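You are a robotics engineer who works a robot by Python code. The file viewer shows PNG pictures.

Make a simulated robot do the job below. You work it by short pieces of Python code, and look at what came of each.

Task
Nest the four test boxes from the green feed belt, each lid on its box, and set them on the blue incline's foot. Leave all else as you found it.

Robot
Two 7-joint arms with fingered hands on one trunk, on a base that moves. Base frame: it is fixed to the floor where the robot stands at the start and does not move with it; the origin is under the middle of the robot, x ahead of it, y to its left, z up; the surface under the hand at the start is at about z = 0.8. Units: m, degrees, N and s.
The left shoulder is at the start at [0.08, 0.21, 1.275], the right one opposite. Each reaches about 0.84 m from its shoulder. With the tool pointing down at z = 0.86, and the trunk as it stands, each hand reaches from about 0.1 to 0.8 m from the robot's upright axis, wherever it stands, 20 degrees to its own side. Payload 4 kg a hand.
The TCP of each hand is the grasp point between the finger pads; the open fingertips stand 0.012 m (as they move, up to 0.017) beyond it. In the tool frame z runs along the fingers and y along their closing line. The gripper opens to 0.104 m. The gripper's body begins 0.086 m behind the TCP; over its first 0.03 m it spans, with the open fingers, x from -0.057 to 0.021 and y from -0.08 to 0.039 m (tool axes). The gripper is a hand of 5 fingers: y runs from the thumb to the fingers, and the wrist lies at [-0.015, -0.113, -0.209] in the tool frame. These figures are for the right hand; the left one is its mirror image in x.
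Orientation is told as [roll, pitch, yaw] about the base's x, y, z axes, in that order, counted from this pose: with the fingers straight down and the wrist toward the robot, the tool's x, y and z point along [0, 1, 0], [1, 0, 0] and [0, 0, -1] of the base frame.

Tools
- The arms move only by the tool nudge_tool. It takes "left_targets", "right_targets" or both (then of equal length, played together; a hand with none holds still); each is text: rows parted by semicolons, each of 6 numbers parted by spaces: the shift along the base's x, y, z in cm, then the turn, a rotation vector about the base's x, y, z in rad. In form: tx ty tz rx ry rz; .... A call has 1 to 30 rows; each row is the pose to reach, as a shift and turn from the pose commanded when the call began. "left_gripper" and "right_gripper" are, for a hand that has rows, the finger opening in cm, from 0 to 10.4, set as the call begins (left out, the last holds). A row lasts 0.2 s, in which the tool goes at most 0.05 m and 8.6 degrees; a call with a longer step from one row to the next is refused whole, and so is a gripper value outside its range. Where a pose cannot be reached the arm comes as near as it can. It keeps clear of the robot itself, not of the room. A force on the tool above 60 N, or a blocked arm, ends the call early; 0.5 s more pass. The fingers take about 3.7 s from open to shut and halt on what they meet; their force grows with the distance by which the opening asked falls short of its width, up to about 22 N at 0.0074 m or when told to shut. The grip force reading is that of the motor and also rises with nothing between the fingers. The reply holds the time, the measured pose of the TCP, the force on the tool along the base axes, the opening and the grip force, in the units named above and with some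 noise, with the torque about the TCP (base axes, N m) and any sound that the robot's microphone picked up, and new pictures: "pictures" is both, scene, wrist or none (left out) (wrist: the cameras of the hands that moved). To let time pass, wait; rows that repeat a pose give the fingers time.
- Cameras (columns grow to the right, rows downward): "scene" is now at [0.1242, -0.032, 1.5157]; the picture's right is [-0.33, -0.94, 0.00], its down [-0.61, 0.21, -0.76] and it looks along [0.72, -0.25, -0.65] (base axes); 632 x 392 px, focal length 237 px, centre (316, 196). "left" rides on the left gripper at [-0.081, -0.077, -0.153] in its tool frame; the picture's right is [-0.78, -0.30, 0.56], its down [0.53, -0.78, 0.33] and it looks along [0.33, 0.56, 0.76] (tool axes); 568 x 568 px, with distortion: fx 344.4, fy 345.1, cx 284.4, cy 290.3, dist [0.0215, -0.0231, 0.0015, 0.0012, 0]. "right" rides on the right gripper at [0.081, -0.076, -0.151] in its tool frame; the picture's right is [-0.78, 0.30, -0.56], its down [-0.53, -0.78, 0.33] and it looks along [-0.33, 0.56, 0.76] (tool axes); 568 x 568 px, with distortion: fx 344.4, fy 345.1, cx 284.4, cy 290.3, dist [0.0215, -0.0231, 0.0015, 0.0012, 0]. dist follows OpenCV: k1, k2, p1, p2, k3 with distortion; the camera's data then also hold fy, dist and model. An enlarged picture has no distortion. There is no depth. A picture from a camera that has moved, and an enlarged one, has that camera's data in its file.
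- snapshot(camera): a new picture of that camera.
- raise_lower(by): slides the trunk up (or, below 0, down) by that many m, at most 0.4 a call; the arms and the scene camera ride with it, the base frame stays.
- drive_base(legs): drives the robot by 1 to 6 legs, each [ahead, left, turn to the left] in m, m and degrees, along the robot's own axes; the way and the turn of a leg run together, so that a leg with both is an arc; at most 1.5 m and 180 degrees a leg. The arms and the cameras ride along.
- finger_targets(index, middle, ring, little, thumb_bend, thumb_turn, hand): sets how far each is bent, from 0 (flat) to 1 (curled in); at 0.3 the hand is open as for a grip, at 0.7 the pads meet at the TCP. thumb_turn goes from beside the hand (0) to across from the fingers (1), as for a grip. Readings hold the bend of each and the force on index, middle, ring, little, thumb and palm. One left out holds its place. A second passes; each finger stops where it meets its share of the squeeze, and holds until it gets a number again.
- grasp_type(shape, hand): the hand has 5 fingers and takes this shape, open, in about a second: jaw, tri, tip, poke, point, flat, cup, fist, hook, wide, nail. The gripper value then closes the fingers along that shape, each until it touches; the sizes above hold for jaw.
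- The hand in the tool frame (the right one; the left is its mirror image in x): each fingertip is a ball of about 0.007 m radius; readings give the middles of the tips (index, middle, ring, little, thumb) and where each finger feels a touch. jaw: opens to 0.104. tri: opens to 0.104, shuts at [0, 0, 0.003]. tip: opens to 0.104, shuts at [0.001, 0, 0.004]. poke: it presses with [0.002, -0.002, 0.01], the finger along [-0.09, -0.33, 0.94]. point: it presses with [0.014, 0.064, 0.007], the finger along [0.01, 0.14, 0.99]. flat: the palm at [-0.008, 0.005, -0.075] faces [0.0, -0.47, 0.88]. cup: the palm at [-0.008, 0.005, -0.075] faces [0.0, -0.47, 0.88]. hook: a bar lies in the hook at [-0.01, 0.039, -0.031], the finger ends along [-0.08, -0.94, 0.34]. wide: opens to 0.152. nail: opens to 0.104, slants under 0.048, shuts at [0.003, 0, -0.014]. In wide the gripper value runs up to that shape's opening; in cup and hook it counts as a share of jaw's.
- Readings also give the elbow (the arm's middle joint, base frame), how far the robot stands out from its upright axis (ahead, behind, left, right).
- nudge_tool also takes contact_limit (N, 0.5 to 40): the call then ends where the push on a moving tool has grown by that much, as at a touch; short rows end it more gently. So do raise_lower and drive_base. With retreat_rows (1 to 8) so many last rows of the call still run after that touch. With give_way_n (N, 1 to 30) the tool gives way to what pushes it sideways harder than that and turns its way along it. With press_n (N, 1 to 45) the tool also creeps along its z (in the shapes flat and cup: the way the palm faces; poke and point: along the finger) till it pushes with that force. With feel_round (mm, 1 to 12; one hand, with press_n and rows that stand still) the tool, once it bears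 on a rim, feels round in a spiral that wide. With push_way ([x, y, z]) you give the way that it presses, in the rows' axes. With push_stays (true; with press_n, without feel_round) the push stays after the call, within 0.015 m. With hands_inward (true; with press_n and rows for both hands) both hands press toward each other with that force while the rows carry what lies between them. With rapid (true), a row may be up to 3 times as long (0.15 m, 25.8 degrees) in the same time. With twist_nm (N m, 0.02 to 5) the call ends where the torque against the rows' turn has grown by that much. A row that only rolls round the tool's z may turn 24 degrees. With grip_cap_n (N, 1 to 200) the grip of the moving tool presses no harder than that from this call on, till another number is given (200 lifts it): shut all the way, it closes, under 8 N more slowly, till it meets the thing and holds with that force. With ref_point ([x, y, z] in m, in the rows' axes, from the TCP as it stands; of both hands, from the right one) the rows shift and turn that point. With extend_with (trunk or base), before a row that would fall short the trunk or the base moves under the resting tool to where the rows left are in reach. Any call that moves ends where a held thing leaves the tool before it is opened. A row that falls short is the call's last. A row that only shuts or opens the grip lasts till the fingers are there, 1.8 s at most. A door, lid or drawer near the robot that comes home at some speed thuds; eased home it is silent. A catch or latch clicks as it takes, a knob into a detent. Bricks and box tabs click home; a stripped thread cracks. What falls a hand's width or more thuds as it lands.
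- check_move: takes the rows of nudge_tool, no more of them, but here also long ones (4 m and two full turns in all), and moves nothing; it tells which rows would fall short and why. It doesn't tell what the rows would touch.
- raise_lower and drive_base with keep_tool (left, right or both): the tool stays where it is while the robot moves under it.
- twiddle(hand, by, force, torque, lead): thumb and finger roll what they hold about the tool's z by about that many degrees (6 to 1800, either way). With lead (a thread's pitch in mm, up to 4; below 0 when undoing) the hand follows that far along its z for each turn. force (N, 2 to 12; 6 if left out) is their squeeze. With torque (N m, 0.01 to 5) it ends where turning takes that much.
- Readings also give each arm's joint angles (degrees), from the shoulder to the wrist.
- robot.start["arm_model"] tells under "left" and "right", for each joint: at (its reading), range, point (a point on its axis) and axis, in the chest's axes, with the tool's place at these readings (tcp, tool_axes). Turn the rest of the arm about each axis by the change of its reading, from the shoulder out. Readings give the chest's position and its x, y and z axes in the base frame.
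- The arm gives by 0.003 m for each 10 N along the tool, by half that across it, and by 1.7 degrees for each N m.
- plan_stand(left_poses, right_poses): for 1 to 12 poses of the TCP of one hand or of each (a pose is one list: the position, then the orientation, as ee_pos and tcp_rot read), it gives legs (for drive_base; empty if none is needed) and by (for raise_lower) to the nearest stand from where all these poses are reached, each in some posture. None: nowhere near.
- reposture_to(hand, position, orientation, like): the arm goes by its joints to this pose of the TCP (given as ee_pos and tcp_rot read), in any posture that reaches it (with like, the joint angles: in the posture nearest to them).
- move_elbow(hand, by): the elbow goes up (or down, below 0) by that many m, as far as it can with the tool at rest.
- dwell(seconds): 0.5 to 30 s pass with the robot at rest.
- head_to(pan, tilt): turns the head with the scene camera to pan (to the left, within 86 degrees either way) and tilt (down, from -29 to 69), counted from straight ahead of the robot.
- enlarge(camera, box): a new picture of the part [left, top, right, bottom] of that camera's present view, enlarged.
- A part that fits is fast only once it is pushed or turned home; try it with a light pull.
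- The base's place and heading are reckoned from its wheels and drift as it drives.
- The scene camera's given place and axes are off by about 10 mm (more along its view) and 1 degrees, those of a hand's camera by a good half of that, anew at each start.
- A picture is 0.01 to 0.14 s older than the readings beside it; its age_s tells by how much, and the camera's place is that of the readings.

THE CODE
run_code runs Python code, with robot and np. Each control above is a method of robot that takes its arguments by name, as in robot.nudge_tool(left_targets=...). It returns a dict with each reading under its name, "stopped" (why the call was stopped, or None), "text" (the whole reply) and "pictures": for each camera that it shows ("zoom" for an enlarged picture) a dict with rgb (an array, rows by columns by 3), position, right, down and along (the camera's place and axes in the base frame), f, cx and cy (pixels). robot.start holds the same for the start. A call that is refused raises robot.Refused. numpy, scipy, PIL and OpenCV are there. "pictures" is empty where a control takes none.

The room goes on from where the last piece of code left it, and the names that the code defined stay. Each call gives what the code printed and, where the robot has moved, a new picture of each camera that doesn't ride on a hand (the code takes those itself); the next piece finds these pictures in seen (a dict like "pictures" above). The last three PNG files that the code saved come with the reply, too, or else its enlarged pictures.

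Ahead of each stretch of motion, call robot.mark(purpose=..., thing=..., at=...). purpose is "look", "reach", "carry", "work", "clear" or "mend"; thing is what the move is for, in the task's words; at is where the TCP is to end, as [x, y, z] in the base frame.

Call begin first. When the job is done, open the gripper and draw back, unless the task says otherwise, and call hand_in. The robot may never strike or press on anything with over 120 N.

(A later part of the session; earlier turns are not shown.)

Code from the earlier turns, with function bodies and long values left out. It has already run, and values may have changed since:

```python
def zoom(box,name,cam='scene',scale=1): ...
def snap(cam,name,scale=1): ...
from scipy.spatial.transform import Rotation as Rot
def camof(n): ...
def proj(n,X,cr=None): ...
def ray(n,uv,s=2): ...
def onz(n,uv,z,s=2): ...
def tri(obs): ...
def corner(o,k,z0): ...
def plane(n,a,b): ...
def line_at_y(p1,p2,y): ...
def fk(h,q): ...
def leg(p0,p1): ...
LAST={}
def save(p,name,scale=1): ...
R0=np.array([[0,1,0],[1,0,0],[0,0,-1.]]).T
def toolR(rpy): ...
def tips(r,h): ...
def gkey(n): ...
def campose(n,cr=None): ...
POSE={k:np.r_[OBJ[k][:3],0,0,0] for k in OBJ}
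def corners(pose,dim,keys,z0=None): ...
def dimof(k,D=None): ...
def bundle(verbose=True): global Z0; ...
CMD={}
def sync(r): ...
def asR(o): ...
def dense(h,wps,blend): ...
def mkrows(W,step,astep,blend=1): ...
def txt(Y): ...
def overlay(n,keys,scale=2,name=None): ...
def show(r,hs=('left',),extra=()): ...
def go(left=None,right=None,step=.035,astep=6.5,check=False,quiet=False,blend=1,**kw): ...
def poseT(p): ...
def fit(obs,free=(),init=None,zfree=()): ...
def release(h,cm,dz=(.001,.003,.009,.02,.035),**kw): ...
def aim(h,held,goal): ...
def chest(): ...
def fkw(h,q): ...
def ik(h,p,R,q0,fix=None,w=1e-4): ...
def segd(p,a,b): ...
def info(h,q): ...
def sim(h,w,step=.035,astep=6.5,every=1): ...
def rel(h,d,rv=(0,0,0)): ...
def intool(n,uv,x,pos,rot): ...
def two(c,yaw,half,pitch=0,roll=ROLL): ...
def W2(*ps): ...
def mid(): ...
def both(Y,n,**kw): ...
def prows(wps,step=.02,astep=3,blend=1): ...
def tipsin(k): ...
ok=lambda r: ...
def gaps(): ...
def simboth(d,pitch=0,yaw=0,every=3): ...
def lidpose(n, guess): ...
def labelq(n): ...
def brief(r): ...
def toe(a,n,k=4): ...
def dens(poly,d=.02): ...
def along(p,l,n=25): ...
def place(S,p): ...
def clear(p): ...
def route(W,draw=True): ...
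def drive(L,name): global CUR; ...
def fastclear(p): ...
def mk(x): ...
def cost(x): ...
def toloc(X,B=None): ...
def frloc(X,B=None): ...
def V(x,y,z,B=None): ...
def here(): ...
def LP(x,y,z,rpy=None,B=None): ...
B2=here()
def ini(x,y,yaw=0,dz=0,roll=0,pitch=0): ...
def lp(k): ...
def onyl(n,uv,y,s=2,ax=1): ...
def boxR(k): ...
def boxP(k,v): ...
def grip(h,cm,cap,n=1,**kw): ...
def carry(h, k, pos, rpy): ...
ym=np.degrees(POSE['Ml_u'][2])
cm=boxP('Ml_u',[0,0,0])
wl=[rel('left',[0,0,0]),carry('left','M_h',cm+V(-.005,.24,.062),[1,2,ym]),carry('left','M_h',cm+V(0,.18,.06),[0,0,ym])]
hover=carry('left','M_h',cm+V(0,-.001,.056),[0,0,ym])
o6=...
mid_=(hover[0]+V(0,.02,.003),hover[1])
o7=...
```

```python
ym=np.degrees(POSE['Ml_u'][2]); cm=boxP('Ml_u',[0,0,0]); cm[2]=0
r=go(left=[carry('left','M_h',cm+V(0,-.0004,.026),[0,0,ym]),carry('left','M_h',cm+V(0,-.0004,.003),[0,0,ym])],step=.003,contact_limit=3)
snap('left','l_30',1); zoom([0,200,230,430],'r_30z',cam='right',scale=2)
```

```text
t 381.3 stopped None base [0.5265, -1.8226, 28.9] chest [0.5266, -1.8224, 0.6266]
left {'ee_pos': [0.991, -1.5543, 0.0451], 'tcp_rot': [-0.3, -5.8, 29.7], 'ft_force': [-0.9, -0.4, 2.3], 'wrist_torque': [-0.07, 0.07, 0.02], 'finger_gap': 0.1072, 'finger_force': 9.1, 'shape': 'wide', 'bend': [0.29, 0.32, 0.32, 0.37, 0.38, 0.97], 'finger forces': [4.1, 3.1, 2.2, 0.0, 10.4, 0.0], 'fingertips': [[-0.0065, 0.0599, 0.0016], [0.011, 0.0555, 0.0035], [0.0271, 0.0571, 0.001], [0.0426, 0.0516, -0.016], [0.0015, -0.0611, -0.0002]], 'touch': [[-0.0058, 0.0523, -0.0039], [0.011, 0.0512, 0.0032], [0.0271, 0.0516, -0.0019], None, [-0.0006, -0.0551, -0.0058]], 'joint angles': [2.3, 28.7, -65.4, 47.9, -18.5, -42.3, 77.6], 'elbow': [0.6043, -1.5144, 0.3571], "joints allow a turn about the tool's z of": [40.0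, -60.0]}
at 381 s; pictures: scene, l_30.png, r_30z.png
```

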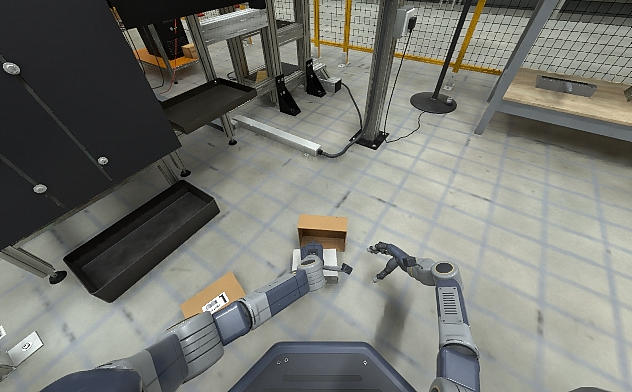

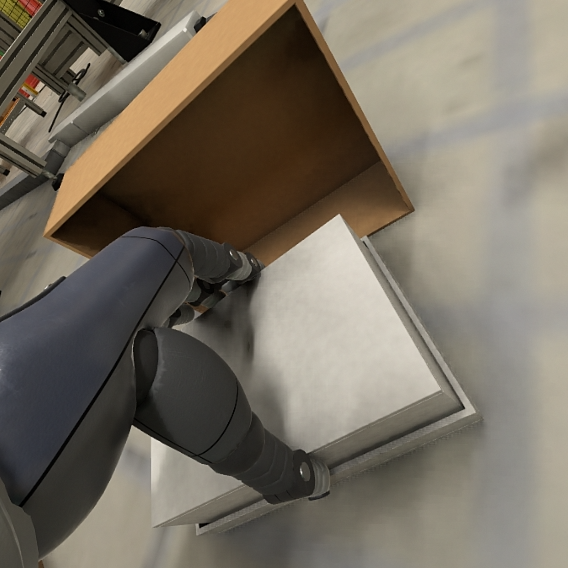

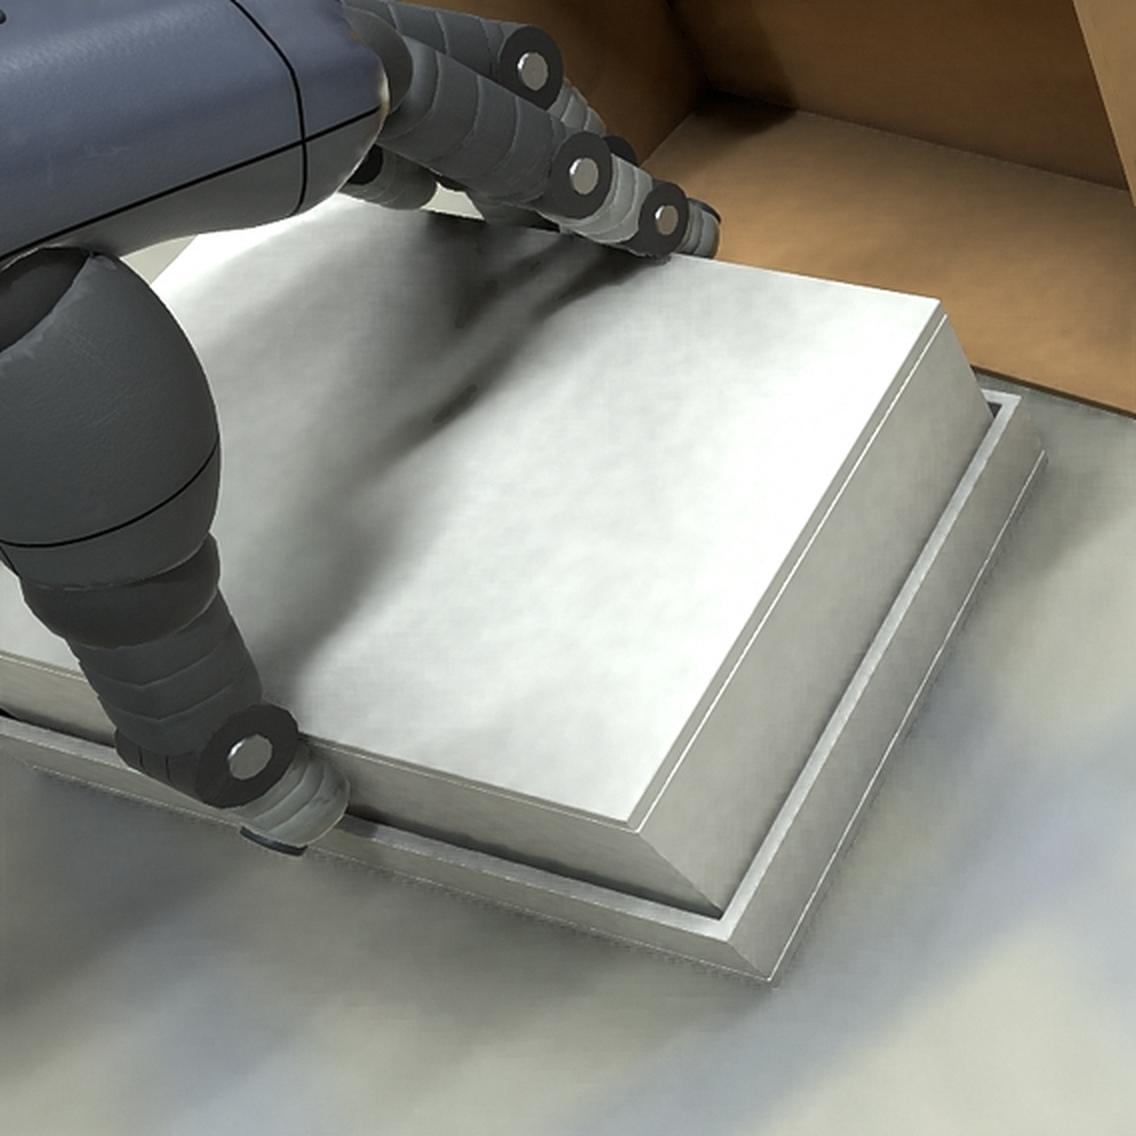

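```python
r=robot.nudge_tool(left_targets=txt(np.zeros((2,6))),left_gripper=13.6); show(r)
r=release('left',13.6,dz=(.002,.008,.018,.03))
def two2(c,yaw,half,pitch,roll,toe=0,tz=.0035):
    Rb=Rot.from_euler('yz',[pitch,yaw],degrees=True).as_matrix(); out={}
    for h,s in(('left',1),('right',-1)):
        R=Rb@Rot.from_euler('xz',[-s*roll,-s*toe],degrees=True).as_matrix()@R0
        out[h]=(np.array(c)+Rb@[0,s*half,0]-R@[0,0,tz],R)
    return out
def chk(*ps):
    a={}
    for h in ps[0]:
        a[h+'_targets']=txt(np.array([np.r_[p[h][0]-CMD[h][0],Rot.from_matrix(p[h][1]@CMD[h][1].T).as_rotvec()] for p in ps]))
    return [l for l in robot.check_move(**a)['text'].split('\n') if 'fingertips' not in l]
def qs(*ps):
    for h in ps[0]:
        q=np.array(LAST[h+'_joint angles'])
        for p in ps:
            q,e=ik(h,*p[h],q); pts=fkw(h,q)[0]; print(h,q.round(0),round(e,4),'elbow',toloc(pts[3],here()).round(2),'wrist',toloc(pts[5],here()).round(2),info(h,q)['cam_fore'])
cm=boxP('Ml_u',[0,0,0]); cm[2]=0
for xe in(.42,.46):
    ps=[two2(cm+[0,0,.07],ym,.11,-15,28),two2(cm+[0,0,.0215],ym,.089,-28,30,5.5),two2(frloc([.49,.02,.075],B2),ym,.089,17,30,5.5),two2(frloc([xe,.02,.06],B2),ym,.089,62,30,5.5),two2(frloc([xe,.02,.07],B2),ym,.1,17,30,5.5),two2(frloc([xe,.02,.065],B2),ym,.089,-28,30,5.5)]
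    qs(*ps); print(chk(*ps[:4]))
```

```text
t 382.9 stopped None base [0.5265, -1.8226, 28.9] chest [0.5267, -1.8224, 0.6266]
left {'ee_pos': [0.9896, -1.5548, 0.0443], 'tcp_rot': [-0.3, -5.8, 29.7], 'ft_force': [0.0, 0.1, -0.2], 'mean force': [-0.16, 0.23, 0.65], 'wrist_torque': [-0.01, 0.0, -0.01], 'finger_gap': 0.1363, 'finger_force': 0.0, 'shape': 'wide', 'bend': [0.21, 0.21, 0.19, 0.11, 0.0, 1.0], 'finger forces': [0.0, 0.0, 0.0, 0.0, 0.1, 0.1], 'fingertips': [[-0.0065, 0.0738, -0.0087], [0.0108, 0.0751, -0.0055], [0.028, 0.076, -0.0101], [0.0435, 0.0703, -0.0292], [0.0003, -0.0758, -0.0084]], 'joint angles': [2.2, 28.7, -65.5, 47.8, -18.9, -42.2, 77.9], 'elbow': [0.6043, -1.5144, 0.3571], "joints allow a turn about the tool's z of": [40.0, -60.0]}
t 384.1 stopped None base [0.5265, -1.8226, 28.9] chest [0.5267, -1.8224, 0.6265]
left {'ee_pos': [0.9886, -1.5548, 0.076], 'tcp_rot': [-0.3, -5.8, 29.7], 'ft_force': [-0.2, -0.4, 0.1], 'wrist_torque': [-0.02, -0.05, 0.05], 'finger_gap': 0.1363, 'finger_force': 0.0, 'shape': 'wide', 'bend': [0.21, 0.21, 0.19, 0.11, 0.0, 1.0], 'finger forces': [0.1, 0.1, 0.0, 0.0, 0.1, 0.0], 'fingertips': [[-0.0065, 0.0738, -0.0087], [0.0108, 0.0751, -0.0055], [0.028, 0.076, -0.0101], [0.0435, 0.0703, -0.0292], [0.0003, -0.0758, -0.0084]], 'joint angles': [7.5, 28.2, -67.8, 56.4, -15.9, -47.4, 72.4], 'elbow': [0.5926, -1.5073, 0.3552], "joints allow a turn about the tool's z of": [40.0, -70.0]}
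left [  59.   30. -102.   57.  -12.    3.   78.] 0.0 elbow [0.14 0.35 0.37] wrist [0.37 0.24 0.22] 0.117
left [ 35.  22. -75.  29.   4.  32.  46.] 0.0 elbow [0.16 0.29 0.35] wrist [0.36 0.24 0.13] 0.117
left [  26.   68. -146.   57.   19.    9.  131.] 0.0 elbow [0.33 0.35 0.53] wrist [0.44 0.24 0.27] 0.117
left [   9.   48. -146.    3.   -4.   73.  171.] 0.053 elbow [0.31 0.26 0.44] wrist [0.51 0.27 0.22] 0.117
left [  41.   65. -143.   71.  -20.    0.  155.] 0.0 elbow [0.28 0.4  0.51] wrist [0.37 0.25 0.27] 0.117
left [  69.   39. -146.   69.  -95.  -37.  171.] 0.0148 elbow [0.14 0.4  0.4 ] wrist [0.24 0.22 0.18] 0.117
right [  3.   8.  -5.  56.  69. -23. -49.] 0.0 elbow [ 0.1  -0.21  0.33] wrist [ 0.38 -0.2   0.22] 0.117
right [ -13.   17.   22.   28.  115.  -37. -117.] 0.0 elbow [ 0.14 -0.19  0.33] wrist [ 0.36 -0.2   0.13] 0.117
right [-14.  19.  19.  56.  27. -58.  -8.] 0.0 elbow [ 0.15 -0.18  0.34] wrist [ 0.45 -0.2   0.27] 0.117
right [ -2.  48.  10.   3.  18. -75.   7.] 0.0018 elbow [ 0.29 -0.2   0.41] wrist [ 0.53 -0.2   0.23] 0.117
right [ -7.   5.   7.  70.  32. -58.  -6.] 0.0 elbow [ 0.08 -0.21  0.33] wrist [ 0.38 -0.21  0.27] 0.117
right [  24.  -12.  -18.   65.  105.  -34. -101.] 0.0 elbow [-0.   -0.18  0.34] wrist [ 0.25 -0.2   0.17] 0.117
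['every row is in reach']
left [  59.   30. -102.   57.  -12.    3.   78.] 0.0 elbow [0.14 0.35 0.37] wrist [0.37 0.24 0.22] 0.117
left [ 35.  22. -75.  29.   4.  32.  46.] 0.0 elbow [0.16 0.29 0.35] wrist [0.36 0.24 0.13] 0.117
left [  26.   68. -146.   57.   19.    9.  131.] 0.0 elbow [0.33 0.35 0.53] wrist [0.44 0.24 0.27] 0.117
left [   9.   50. -146.    3.   -3.   72.  171.] 0.0641 elbow [0.31 0.26 0.45] wrist [0.52 0.27 0.23] 0.117
left [  36.   65. -141.   63.  -17.    6.  155.] 0.0 elbow [0.3  0.38 0.51] wrist [0.41 0.25 0.27] 0.117
left [  60.   40. -140.   66.  -90.  -36.  171.] 0.0201 elbow [0.17 0.39 0.41] wrist [0.28 0.22 0.19] 0.117
right [  3.   8.  -5.  56.  69. -23. -49.] 0.0 elbow [ 0.1  -0.21  0.33] wrist [ 0.38 -0.2   0.22] 0.117
right [ -13.   17.   22.   28.  115.  -37. -117.] 0.0 elbow [ 0.14 -0.19  0.33] wrist [ 0.36 -0.2   0.13] 0.117
right [-14.  19.  19.  56.  27. -58.  -8.] 0.0 elbow [ 0.15 -0.18  0.34] wrist [ 0.45 -0.2   0.27] 0.117
right [ -2.  50.  12.   3.  16. -74.   9.] 0.026 elbow [ 0.29 -0.2   0.42] wrist [ 0.54 -0.2   0.25] 0.117
right [ -8.  13.  11.  62.  31. -59.  -7.] 0.0 elbow [ 0.12 -0.2   0.33] wrist [ 0.42 -0.21  0.27] 0.117
right [   3.   -5.   -5.   60.  113.  -29. -101.] 0.0 elbow [ 0.03 -0.21  0.33] wrist [ 0.29 -0.2   0.17] 0.117
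['left hand would fall short: row 4 (row 4: joint 4 at its end (1 is at the shoulder); short by 0.006 m and 8.0 degrees; no clear posture reaches the last pose from here; it does with the base 0.1 m ahead and 0.0 to the left; it does with the tool turned by [26.0, -9.0, -12.0] degrees about the base axes; with extend_with the robot looks for a place from which the rows are in reach)', 'right hand would fall short: row 4 (row 4: joint 4 at its end (1 is at the shoulder); short by 0.007 m and 9.0 degrees; no clear posture reaches the last pose from here; it does with the base 0.1 m ahead and 0.0 to the left; it does with the tool turned by [9.0, -13.0, -25.0] degrees about the base axes; with extend_with the robot looks for a place from which the rows are in reach)']
at 384 s; pictures: scene
```

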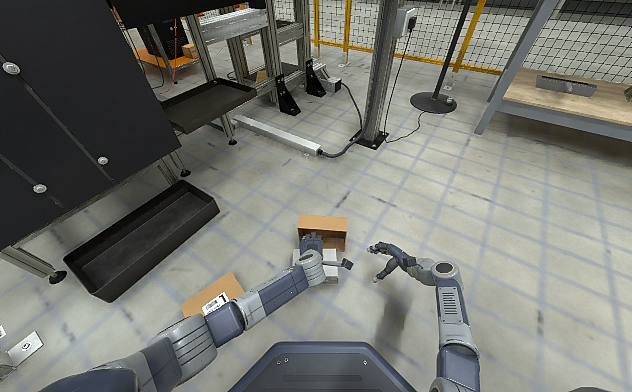

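```python
def rpyof(R): return Rot.from_matrix(R@R0.T).as_euler('xyz',degrees=True).round(2).tolist()
yl=np.degrees(POSE['Ls_1'][2]); POSE['Ls_1'][3:]=0
pg=boxP('Ls_1',[-.031+.016,.003,.1432]); Rg=toolR([0,-52,yl])
robot.mark(purpose='mend',thing='large test box',at=pg.tolist())
r=go(left=[LP(.53,.03,.115,[-3,-6,0]),LP(.51,.15,.135,[-8,-4,0])])
pl=LP(.50,.22,.13,[-28,-10,0]); ql,e=ik('left',*pl,[-15,12,35,65,55,-45,-45],fix=(2,35)); print(ql,e)
r=robot.reposture_to(hand='left',position=pl[0].tolist(),orientation=rpyof(pl[1]),like=ql.tolist()); show(r); CMD['left']=pl
wayR=[LP(.53,-.10,.15,[15,-30,-3]),(pg+V(-.05,0,.006),Rg)]
sim('right',wayR+[(pg,Rg)],every=2); go(right=wayR+[(pg,Rg)],check=True)
```

```text
t 386.0 stopped None base [0.5265, -1.8226, 28.9] chest [0.5264, -1.8223, 0.6268]
left {'ee_pos': [0.9002, -1.4427, 0.1337], 'tcp_rot': [-8.4, -3.7, 29.0], 'ft_force': [0.7, -0.3, 0.0], 'wrist_torque': [0.0, 0.05, -0.05], 'finger_gap': 0.1363, 'finger_force': 0.1, 'shape': 'wide', 'bend': [0.21, 0.21, 0.19, 0.11, 0.0, 1.0], 'finger forces': [0.1, 0.0, 0.0, 0.0, 0.1, 0.1], 'fingertips': [[-0.0065, 0.0738, -0.0087], [0.0108, 0.0751, -0.0055], [0.028, 0.076, -0.0101], [0.0435, 0.0703, -0.0292], [0.0003, -0.0758, -0.0084]], 'joint angles': [63.9, 13.7, -80.1, 83.5, 8.7, -44.6, 19.9], 'elbow': [0.4731, -1.5296, 0.3344], "joints allow a turn about the tool's z of": [170.0, -160.0]}
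[ -7.3937   6.0766  35.      73.2373  50.1411 -54.4181 -42.8146] 5.430306024491491e-07
t 389.6 stopped None base [0.5265, -1.8226, 28.9] chest [0.5264, -1.8223, 0.6266]
left {'ee_pos': [0.858, -1.3887, 0.1301], 'tcp_rot': [-28.0, -9.9, 29.1], 'ft_force': [0.2, -0.6, 0.8], 'wrist_torque': [-0.02, -0.01, 0.03], 'finger_gap': 0.1363, 'finger_force': 0.1, 'shape': 'wide', 'bend': [0.21, 0.21, 0.19, 0.11, 0.0, 1.0], 'finger forces': [0.1, 0.0, 0.1, 0.0, 0.1, 0.0], 'fingertips': [[-0.0065, 0.0738, -0.0087], [0.0108, 0.0751, -0.0055], [0.028, 0.076, -0.0101], [0.0435, 0.0703, -0.0292], [0.0003, -0.0758, -0.0084]], 'joint angles': [-0.7, 4.9, 27.2, 74.3, 50.9, -54.0, -41.7], 'elbow': [0.5069, -1.6049, 0.3284]}
0 [ 18.  11.   4.  60.  58. -56. -36.] 0.0 {'elbow': array([ 0.732, -1.96 ,  0.328]), 'tcp': array([ 1.051, -1.735,  0.102]), 'cam_fore': np.float64(0.117), 'tilt': np.float64(40.9)}
2 [ 13.   4.   0.  70.  57. -42. -35.] 0.0 {'elbow': array([ 0.697, -1.968,  0.326]), 'tcp': array([ 1.047, -1.712,  0.116]), 'cam_fore': np.float64(0.117), 'tilt': np.float64(34.7)}
4 [  8.  -1.  -5.  76.  51. -25. -32.] 0.0 {'elbow': array([ 0.672, -1.98 ,  0.327]), 'tcp': array([ 1.043, -1.685,  0.132]), 'cam_fore': np.float64(0.117), 'tilt': np.float64(31.1)}
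6 [ 16.  -3. -24.  77.  15.  -7.  -1.] 0.0 {'elbow': array([ 0.664, -1.985,  0.328]), 'tcp': array([ 1.04 , -1.656,  0.146]), 'cam_fore': np.float64(0.117), 'tilt': np.float64(32.8)}
8 [  8.   3. -35.  67.  78.  24. -61.] 0.0 {'elbow': array([ 0.698, -1.98 ,  0.326]), 'tcp': array([ 1.039, -1.611,  0.15 ]), 'cam_fore': np.float64(0.117), 'tilt': np.float64(39.7)}
10 [-11.  17. -40.  46.  81.  51. -52.] 0.0 {'elbow': array([ 0.759, -1.933,  0.335]), 'tcp': array([ 1.042, -1.562,  0.149]), 'cam_fore': np.float64(0.117), 'tilt': np.float64(48.6)}
12 [-24.  31. -38.  22.  85.  58. -42.] 0.0 {'elbow': array([ 0.791, -1.864,  0.362]), 'tcp': array([ 1.075, -1.527,  0.144]), 'cam_fore': np.float64(0.117), 'tilt': np.float64(52.0)}
13 [-25.  33. -38.  18.  85.  57. -39.] 0.0 {'elbow': array([ 0.795, -1.853,  0.368]), 'tcp': array([ 1.083, -1.523,  0.143]), 'cam_fore': np.float64(0.117), 'tilt': np.float64(52.0)}
14 ['every row is in reach']
at 390 s; pictures: scene
```

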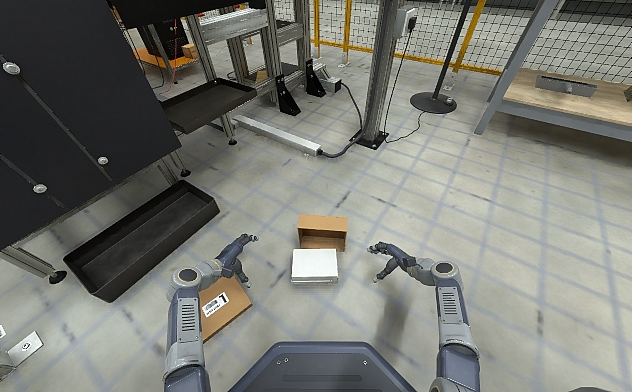

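```python
wayR=[LP(.53,-.04,.15,[6,-6,-3]),LP(.565,-.005,.152,[0,-36,-5]),(pg+V(-.045,0,.005),Rg)]
rest=[(pg,Rg),LP(.615,-.19,.1445,[0,-50,-16]),LP(.56,-.27,.17,[0,-25,-28]),LP(.43,-.35,.10,[0,12,-35]),LP(.39,-.36,.05,[0,12,-35])]
sim('right',wayR+rest,every=2); print(chk(*[{'right':w} for w in wayR+rest]))
```

```text
0 [ 17.  11.   3.  60.  56. -56. -34.] 0.0 {'elbow': array([ 0.733, -1.96 ,  0.329]), 'tcp': array([ 1.049, -1.733,  0.102]), 'cam_fore': np.float64(0.117), 'tilt': np.float64(40.4)}
2 [  9.   7.  -3.  72.  39. -45. -14.] 0.0 {'elbow': array([ 0.71 , -1.965,  0.326]), 'tcp': array([ 1.037, -1.69 ,  0.118]), 'cam_fore': np.float64(0.117), 'tilt': np.float64(29.4)}
4 [ -3.   7.  -9.  78.   6. -42.  17.] 0.0 {'elbow': array([ 0.713, -1.961,  0.327]), 'tcp': array([ 1.022, -1.642,  0.135]), 'cam_fore': np.float64(0.117), 'tilt': np.float64(17.1)}
6 [-14.  11. -13.  76. -20. -46.  41.] 0.0 {'elbow': array([ 0.728, -1.945,  0.329]), 'tcp': array([ 1.012, -1.601,  0.149]), 'cam_fore': np.float64(0.117), 'tilt': np.float64(11.0)}
8 [-19.  11. -15.  71. -45. -40.  64.] 0.0 {'elbow': array([ 0.726, -1.943,  0.329]), 'tcp': array([ 1.016, -1.579,  0.151]), 'cam_fore': np.float64(0.117), 'tilt': np.float64(20.7)}
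10 [-22.  13. -20.  61. -73. -41.  93.] 0.0 {'elbow': array([ 0.732, -1.935,  0.33 ]), 'tcp': array([ 1.023, -1.56 ,  0.152]), 'cam_fore': np.float64(0.117), 'tilt': np.float64(32.9)}
12 [-22.  18. -27.  47. -95. -50. 119.] 0.0 {'elbow': array([ 0.749, -1.917,  0.336]), 'tcp': array([ 1.035, -1.549,  0.15 ]), 'cam_fore': np.float64(0.117), 'tilt': np.float64(45.4)}
14 [ -24.   27.  -30.   27. -102.  -56.  136.] 0.0 {'elbow': array([ 0.778, -1.878,  0.352]), 'tcp': array([ 1.07 , -1.537,  0.145]), 'cam_fore': np.float64(0.117), 'tilt': np.float64(51.9)}
16 [ -15.   25.  -31.   31. -105.  -53.  136.] 0.0 {'elbow': array([ 0.782, -1.899,  0.347]), 'tcp': array([ 1.106, -1.576,  0.144]), 'cam_fore': np.float64(0.117), 'tilt': np.float64(51.3)}
18 [  -4.   18.  -30.   40. -111.  -48.  135.] 0.0 {'elbow': array([ 0.766, -1.936,  0.336]), 'tcp': array([ 1.134, -1.64 ,  0.144]), 'cam_fore': np.float64(0.117), 'tilt': np.float64(50.6)}
20 [   6.   12.  -26.   51. -112.  -39.  129.] 0.0 {'elbow': array([ 0.741, -1.959,  0.33 ]), 'tcp': array([ 1.153, -1.698,  0.147]), 'cam_fore': np.float64(0.117), 'tilt': np.float64(47.1)}
22 [  8.   7. -20.  67. -84. -31.  97.] 0.0 {'elbow': array([ 0.713, -1.97 ,  0.327]), 'tcp': array([ 1.152, -1.743,  0.158]), 'cam_fore': np.float64(0.117), 'tilt': np.float64(36.7)}
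24 [ 12.   5. -17.  78. -51. -36.  63.] 0.0 {'elbow': array([ 0.703, -1.973,  0.326]), 'tcp': array([ 1.145, -1.786,  0.166]), 'cam_fore': np.float64(0.117), 'tilt': np.float64(25.5)}
26 [ 17.   3. -14.  83. -29. -43.  41.] 0.0 {'elbow': array([ 0.693, -1.974,  0.326]), 'tcp': array([ 1.124, -1.83 ,  0.148]), 'cam_fore': np.float64(0.117), 'tilt': np.float64(13.4)}
28 [ 22.   3. -10.  84. -14. -52.  26.] 0.0 {'elbow': array([ 0.693, -1.973,  0.326]), 'tcp': array([ 1.099, -1.874,  0.125]), 'cam_fore': np.float64(0.117), 'tilt': np.float64(1.4)}
30 [ 26.   4.  -6.  81.  -7. -59.  17.] 0.0 {'elbow': array([ 0.699, -1.971,  0.326]), 'tcp': array([ 1.073, -1.917,  0.098]), 'cam_fore': np.float64(0.117), 'tilt': np.float64(9.8)}
32 [ 29.   1.  -3.  77.  -5. -54.  11.] 0.0 {'elbow': array([ 0.68 , -1.97 ,  0.326]), 'tcp': array([ 1.046, -1.946,  0.057]), 'cam_fore': np.float64(0.117), 'tilt': np.float64(12.0)}
33 [ 29.   0.  -3.  77.  -5. -52.  11.] 0.0 {'elbow': array([ 0.677, -1.97 ,  0.327]), 'tcp': array([ 1.042, -1.949,  0.05 ]), 'cam_fore': np.float64(0.117), 'tilt': np.float64(12.0)}
['every row is in reach']
at 390 s; pictures: scene
```

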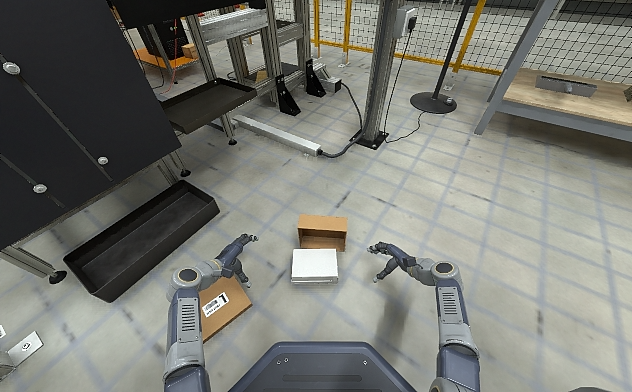

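```python
zoom([265,215,375,310],'z31',scale=2)
r=go(right=wayR,right_gripper=4.2,astep=5.5)
snap('right','r_31',2); snap('left','l_31',2)
```

```text
t 395.2 stopped None base [0.5265, -1.8226, 28.9] chest [0.5263, -1.8219, 0.6265]
right {'ee_pos': [1.0429, -1.5426, 0.1472], 'tcp_rot': [0.3, -52.3, 23.0], 'ft_force': [0.1, -0.4, 0.0], 'wrist_torque': [-0.02, -0.01, 0.01], 'finger_gap': 0.0417, 'finger_force': 0.1, 'shape': 'jaw', 'bend': [0.54, 0.54, 0.54, 0.54, 0.54, 1.0], 'finger forces': [0.0, 0.0, 0.0, 0.0, 0.0, 0.0], 'fingertips': [[0.0056, 0.0277, 0.0039], [-0.0109, 0.0284, 0.0044], [-0.0268, 0.0291, 0.0003], [-0.042, 0.0301, -0.0119], [-0.0008, -0.029, 0.0037]], 'joint angles': [-10.6, 29.3, -72.4, 35.0, -72.0, -67.3, 132.8], 'elbow': [0.8179, -1.8935, 0.3632], "joints allow a turn about the tool's z of": [0.0, -120.0]}
at 395 s; pictures: scene, z31.png, r_31.png, l_31.png
```

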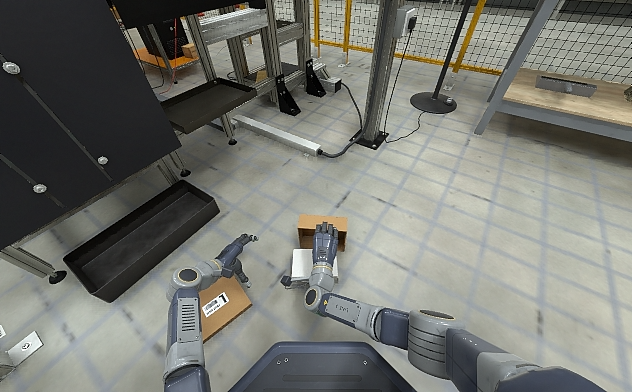

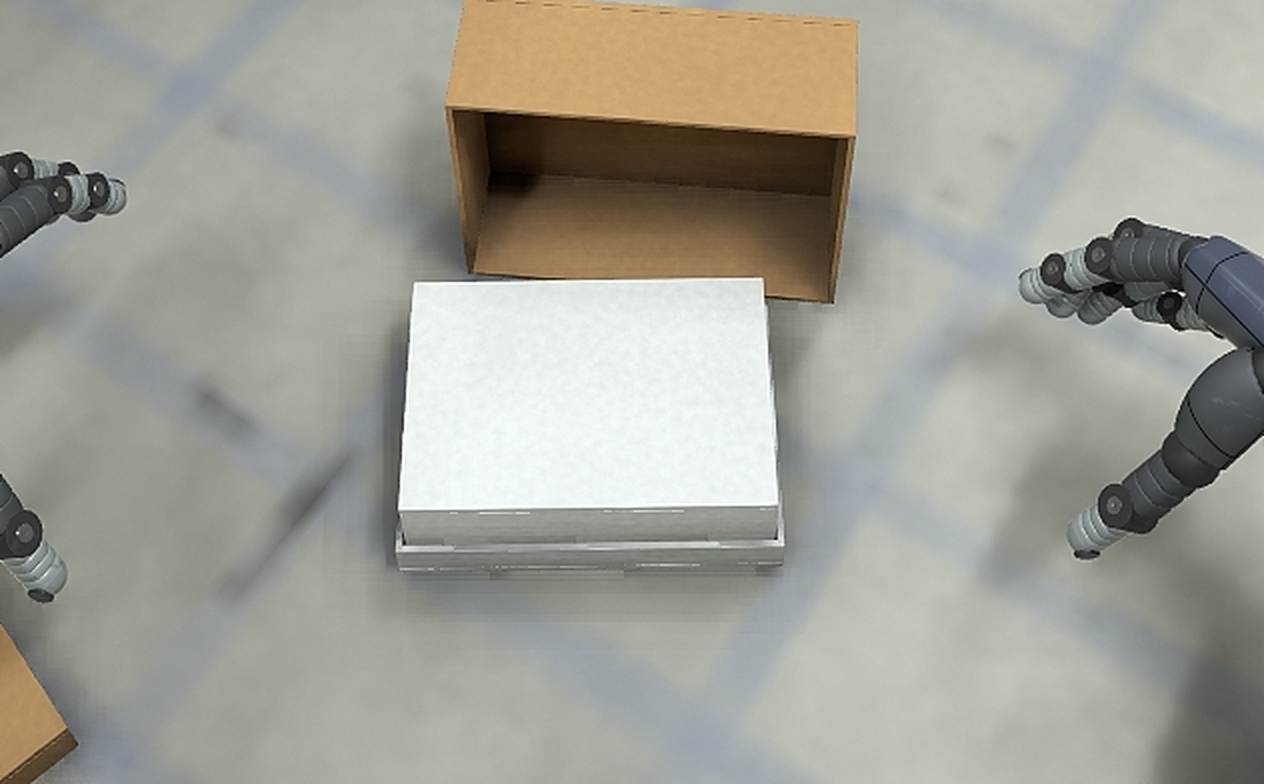

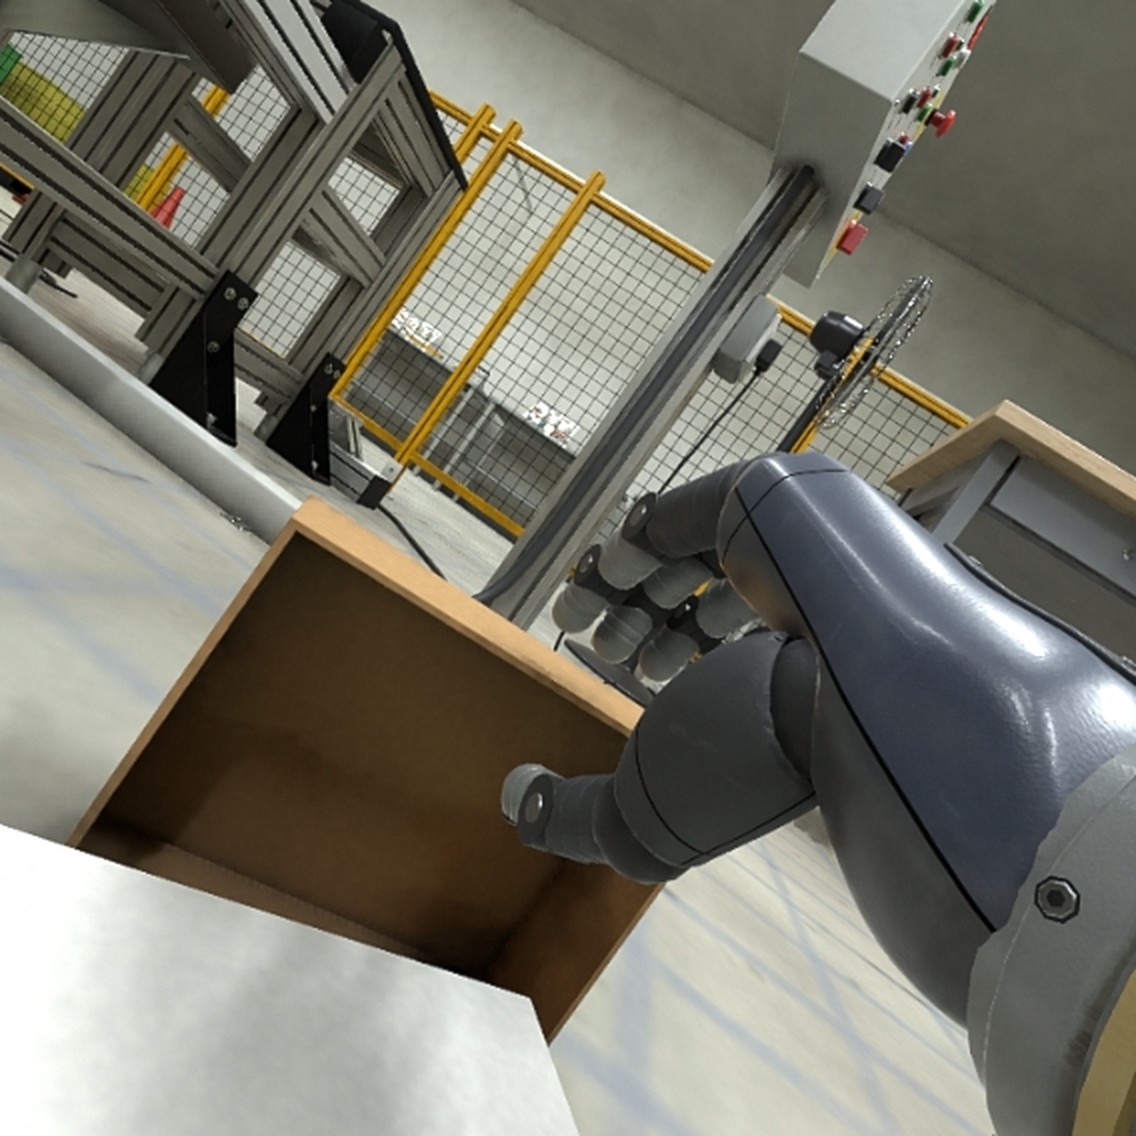

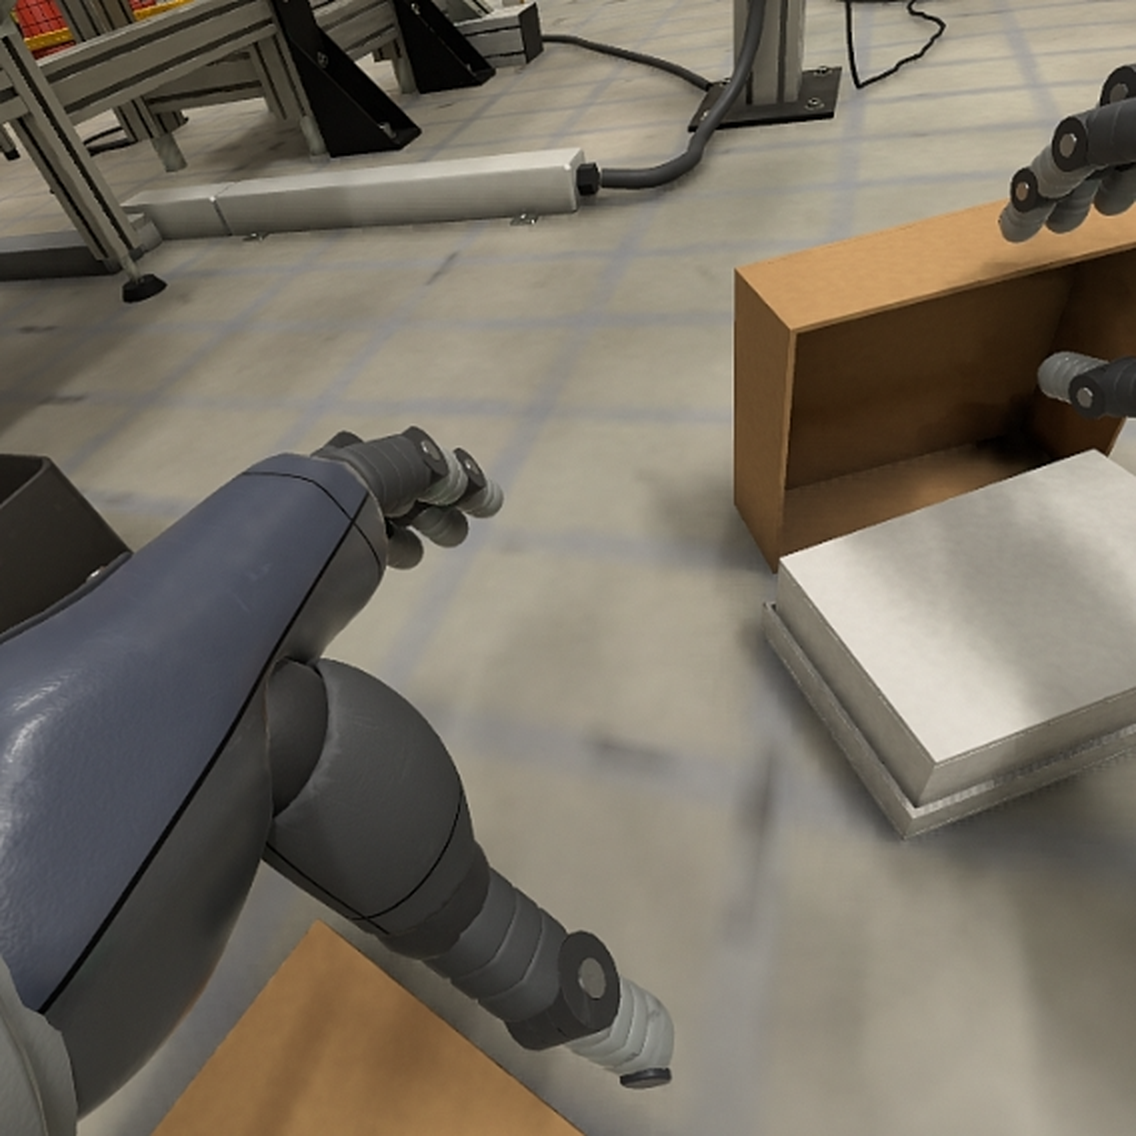

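```python
X,e=tri([('r_31',(292,517),2),('l_31',(790,331),2),('z31',(446,106),2)]); print(toloc(X,B2),e,toloc(boxP('Ls_1',[-.031,.0897,.1437]),B2))
pg=boxP('Ls_1',[-.031+.015,.003,0]); pg[2]=X[2]-.0015+.0023+.001
r=go(right=[(pg,Rg)],right_gripper=2.2,step=.01)
r=grip('right',0,6,n=3)
snap('left','l_32',2)
```

```text
[0.6204 0.082  0.1426] [array([0.8, 1.8]), array([-0. , -0.9]), array([-1.1,  0.1])] [0.6242 0.0814 0.1437]
t 397.1 stopped None base [0.5265, -1.8226, 28.9] chest [0.5264, -1.8218, 0.6265]
right {'ee_pos': [1.0825, -1.5219, 0.1427], 'tcp_rot': [0.2, -52.2, 23.2], 'ft_force': [-0.6, 0.5, 0.0], 'wrist_torque': [0.0, 0.02, 0.03], 'finger_gap': 0.0219, 'finger_force': 0.0, 'shape': 'jaw', 'bend': [0.62, 0.61, 0.61, 0.61, 0.61, 1.0], 'finger forces': [0.1, 0.0, 0.0, 0.0, 0.1, 0.0], 'fingertips': [[0.0065, 0.0179, 0.0042], [-0.011, 0.0175, 0.0041], [-0.0264, 0.0189, -0.0001], [-0.0436, 0.0215, -0.0114], [0.0005, -0.0192, 0.0035]], 'joint angles': [-20.8, 36.5, -69.2, 18.6, -68.5, -62.4, 141.3], 'elbow': [0.822, -1.848, 0.3811], "joints allow a turn about the tool's z of": [10.0, -130.0]}
t 398.6 stopped None base [0.5265, -1.8226, 28.9] chest [0.5262, -1.8218, 0.6265]
right {'ee_pos': [1.0826, -1.5222, 0.1441], 'tcp_rot': [-0.5, -52.2, 23.7], 'ft_force': [1.2, -0.5, 2.0], 'mean force': [0.01, -0.05, 1.38], 'wrist_torque': [-0.01, -0.21, 0.04], 'finger_gap': 0.009, 'finger_force': 6.3, 'shape': 'jaw', 'bend': [0.69, 0.67, 0.69, 0.7, 0.66, 1.0], 'finger forces': [1.4, 4.0, 2.4, 0.0, 6.3, 0.0], 'fingertips': [[0.0057, 0.01, 0.0044], [-0.0101, 0.0109, 0.0042], [-0.028, 0.0079, 0.001], [-0.0436, 0.0072, -0.0115], [-0.0003, -0.0122, 0.0022]], 'touch': [[0.0062, 0.0051, 0.0067], [-0.015, 0.0081, 0.0106], [-0.0292, 0.0049, 0.0061], None, [-0.0004, -0.0124, -0.0121]], 'joint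 angles': [-20.1, 36.4, -69.3, 19.5, -68.6, -62.4, 140.1], 'elbow': [0.8241, -1.8503, 0.3813], "joints allow a turn about the tool's z of": [10.0, -130.0]}
at 399 s; pictures: scene, l_32.png
```

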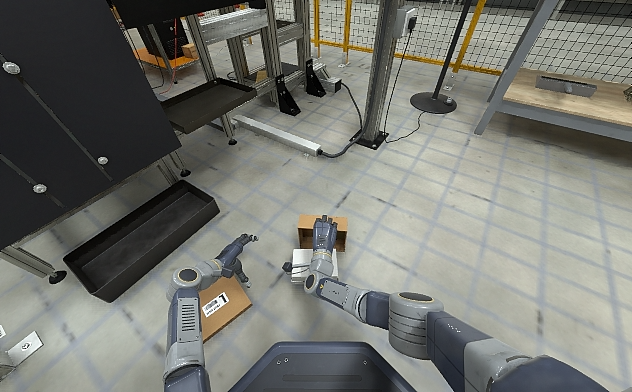

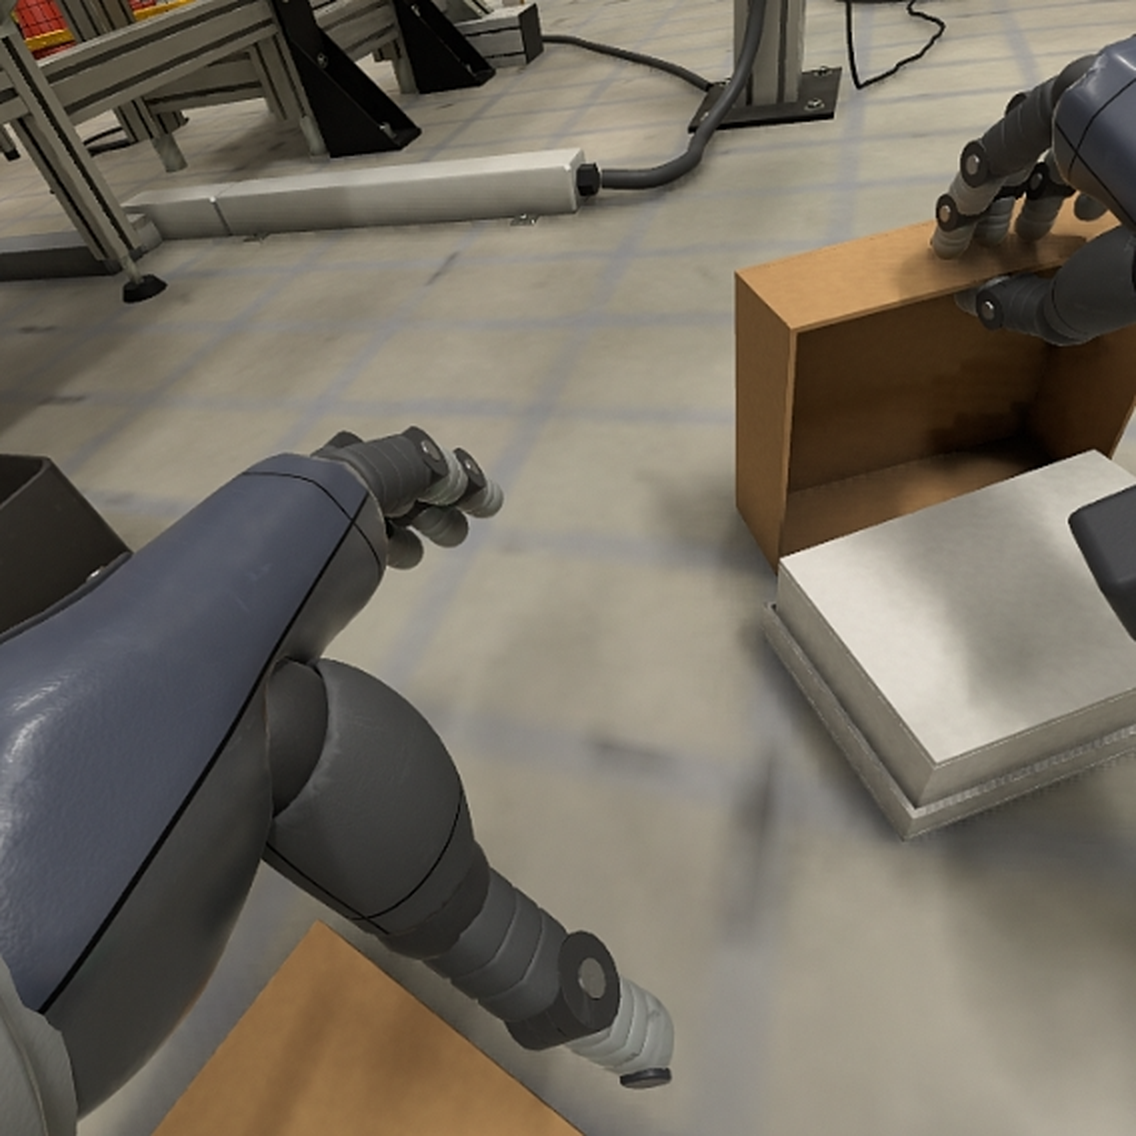

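```python
dest=frloc([.33,-.32,0],B2); robot.mark(purpose='mend',thing='large test box',at=frloc([.39,-.36,.05],B2).tolist())
r=go(right=[rel('right',V(0,-.004,.003)),rel('right',V(.002,-.05,.0035)),rel('right',V(0,-.175,.0035),(0,0,-7))],step=.014,astep=2)
snap('left','l_33',1); snap('right','r_33',2); snap('scene','s33',2)
```

```text
t 402.1 stopped None base [0.5265, -1.8226, 28.9] chest [0.526, -1.8222, 0.6265]
right {'ee_pos': [1.1663, -1.6753, 0.15], 'tcp_rot': [-0.2, -52.4, 16.4], 'ft_force': [-1.6, 2.7, 7.0], 'wrist_torque': [-0.03, -0.11, -0.01], 'finger_gap': 0.0072, 'finger_force': 6.5, 'shape': 'jaw', 'bend': [0.69, 0.69, 0.7, 0.71, 0.67, 1.0], 'finger forces': [3.5, 3.1, 1.3, 0.0, 1.5, 0.1], 'fingertips': [[0.0059, 0.0093, 0.0031], [-0.0101, 0.0089, 0.0031], [-0.0273, 0.0057, -0.0001], [-0.0431, 0.0058, -0.0123], [0.0006, -0.008, 0.0017]], 'touch': [[0.0056, 0.0053, 0.0054], [-0.0097, 0.0046, 0.0087], [-0.0267, 0.0011, 0.0023], None, [0.0002, -0.0121, -0.0241]], 'joint angles': [24.1, 27.6, -81.1, 41.8, -85.7, -55.5, 137.3], 'elbow': [0.8361, -1.9779, 0.3581], "joints allow a turn about the tool's z of": [80.0, -120.0]}
at 402 s; pictures: scene, l_33.png, r_33.png, s33.png
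```

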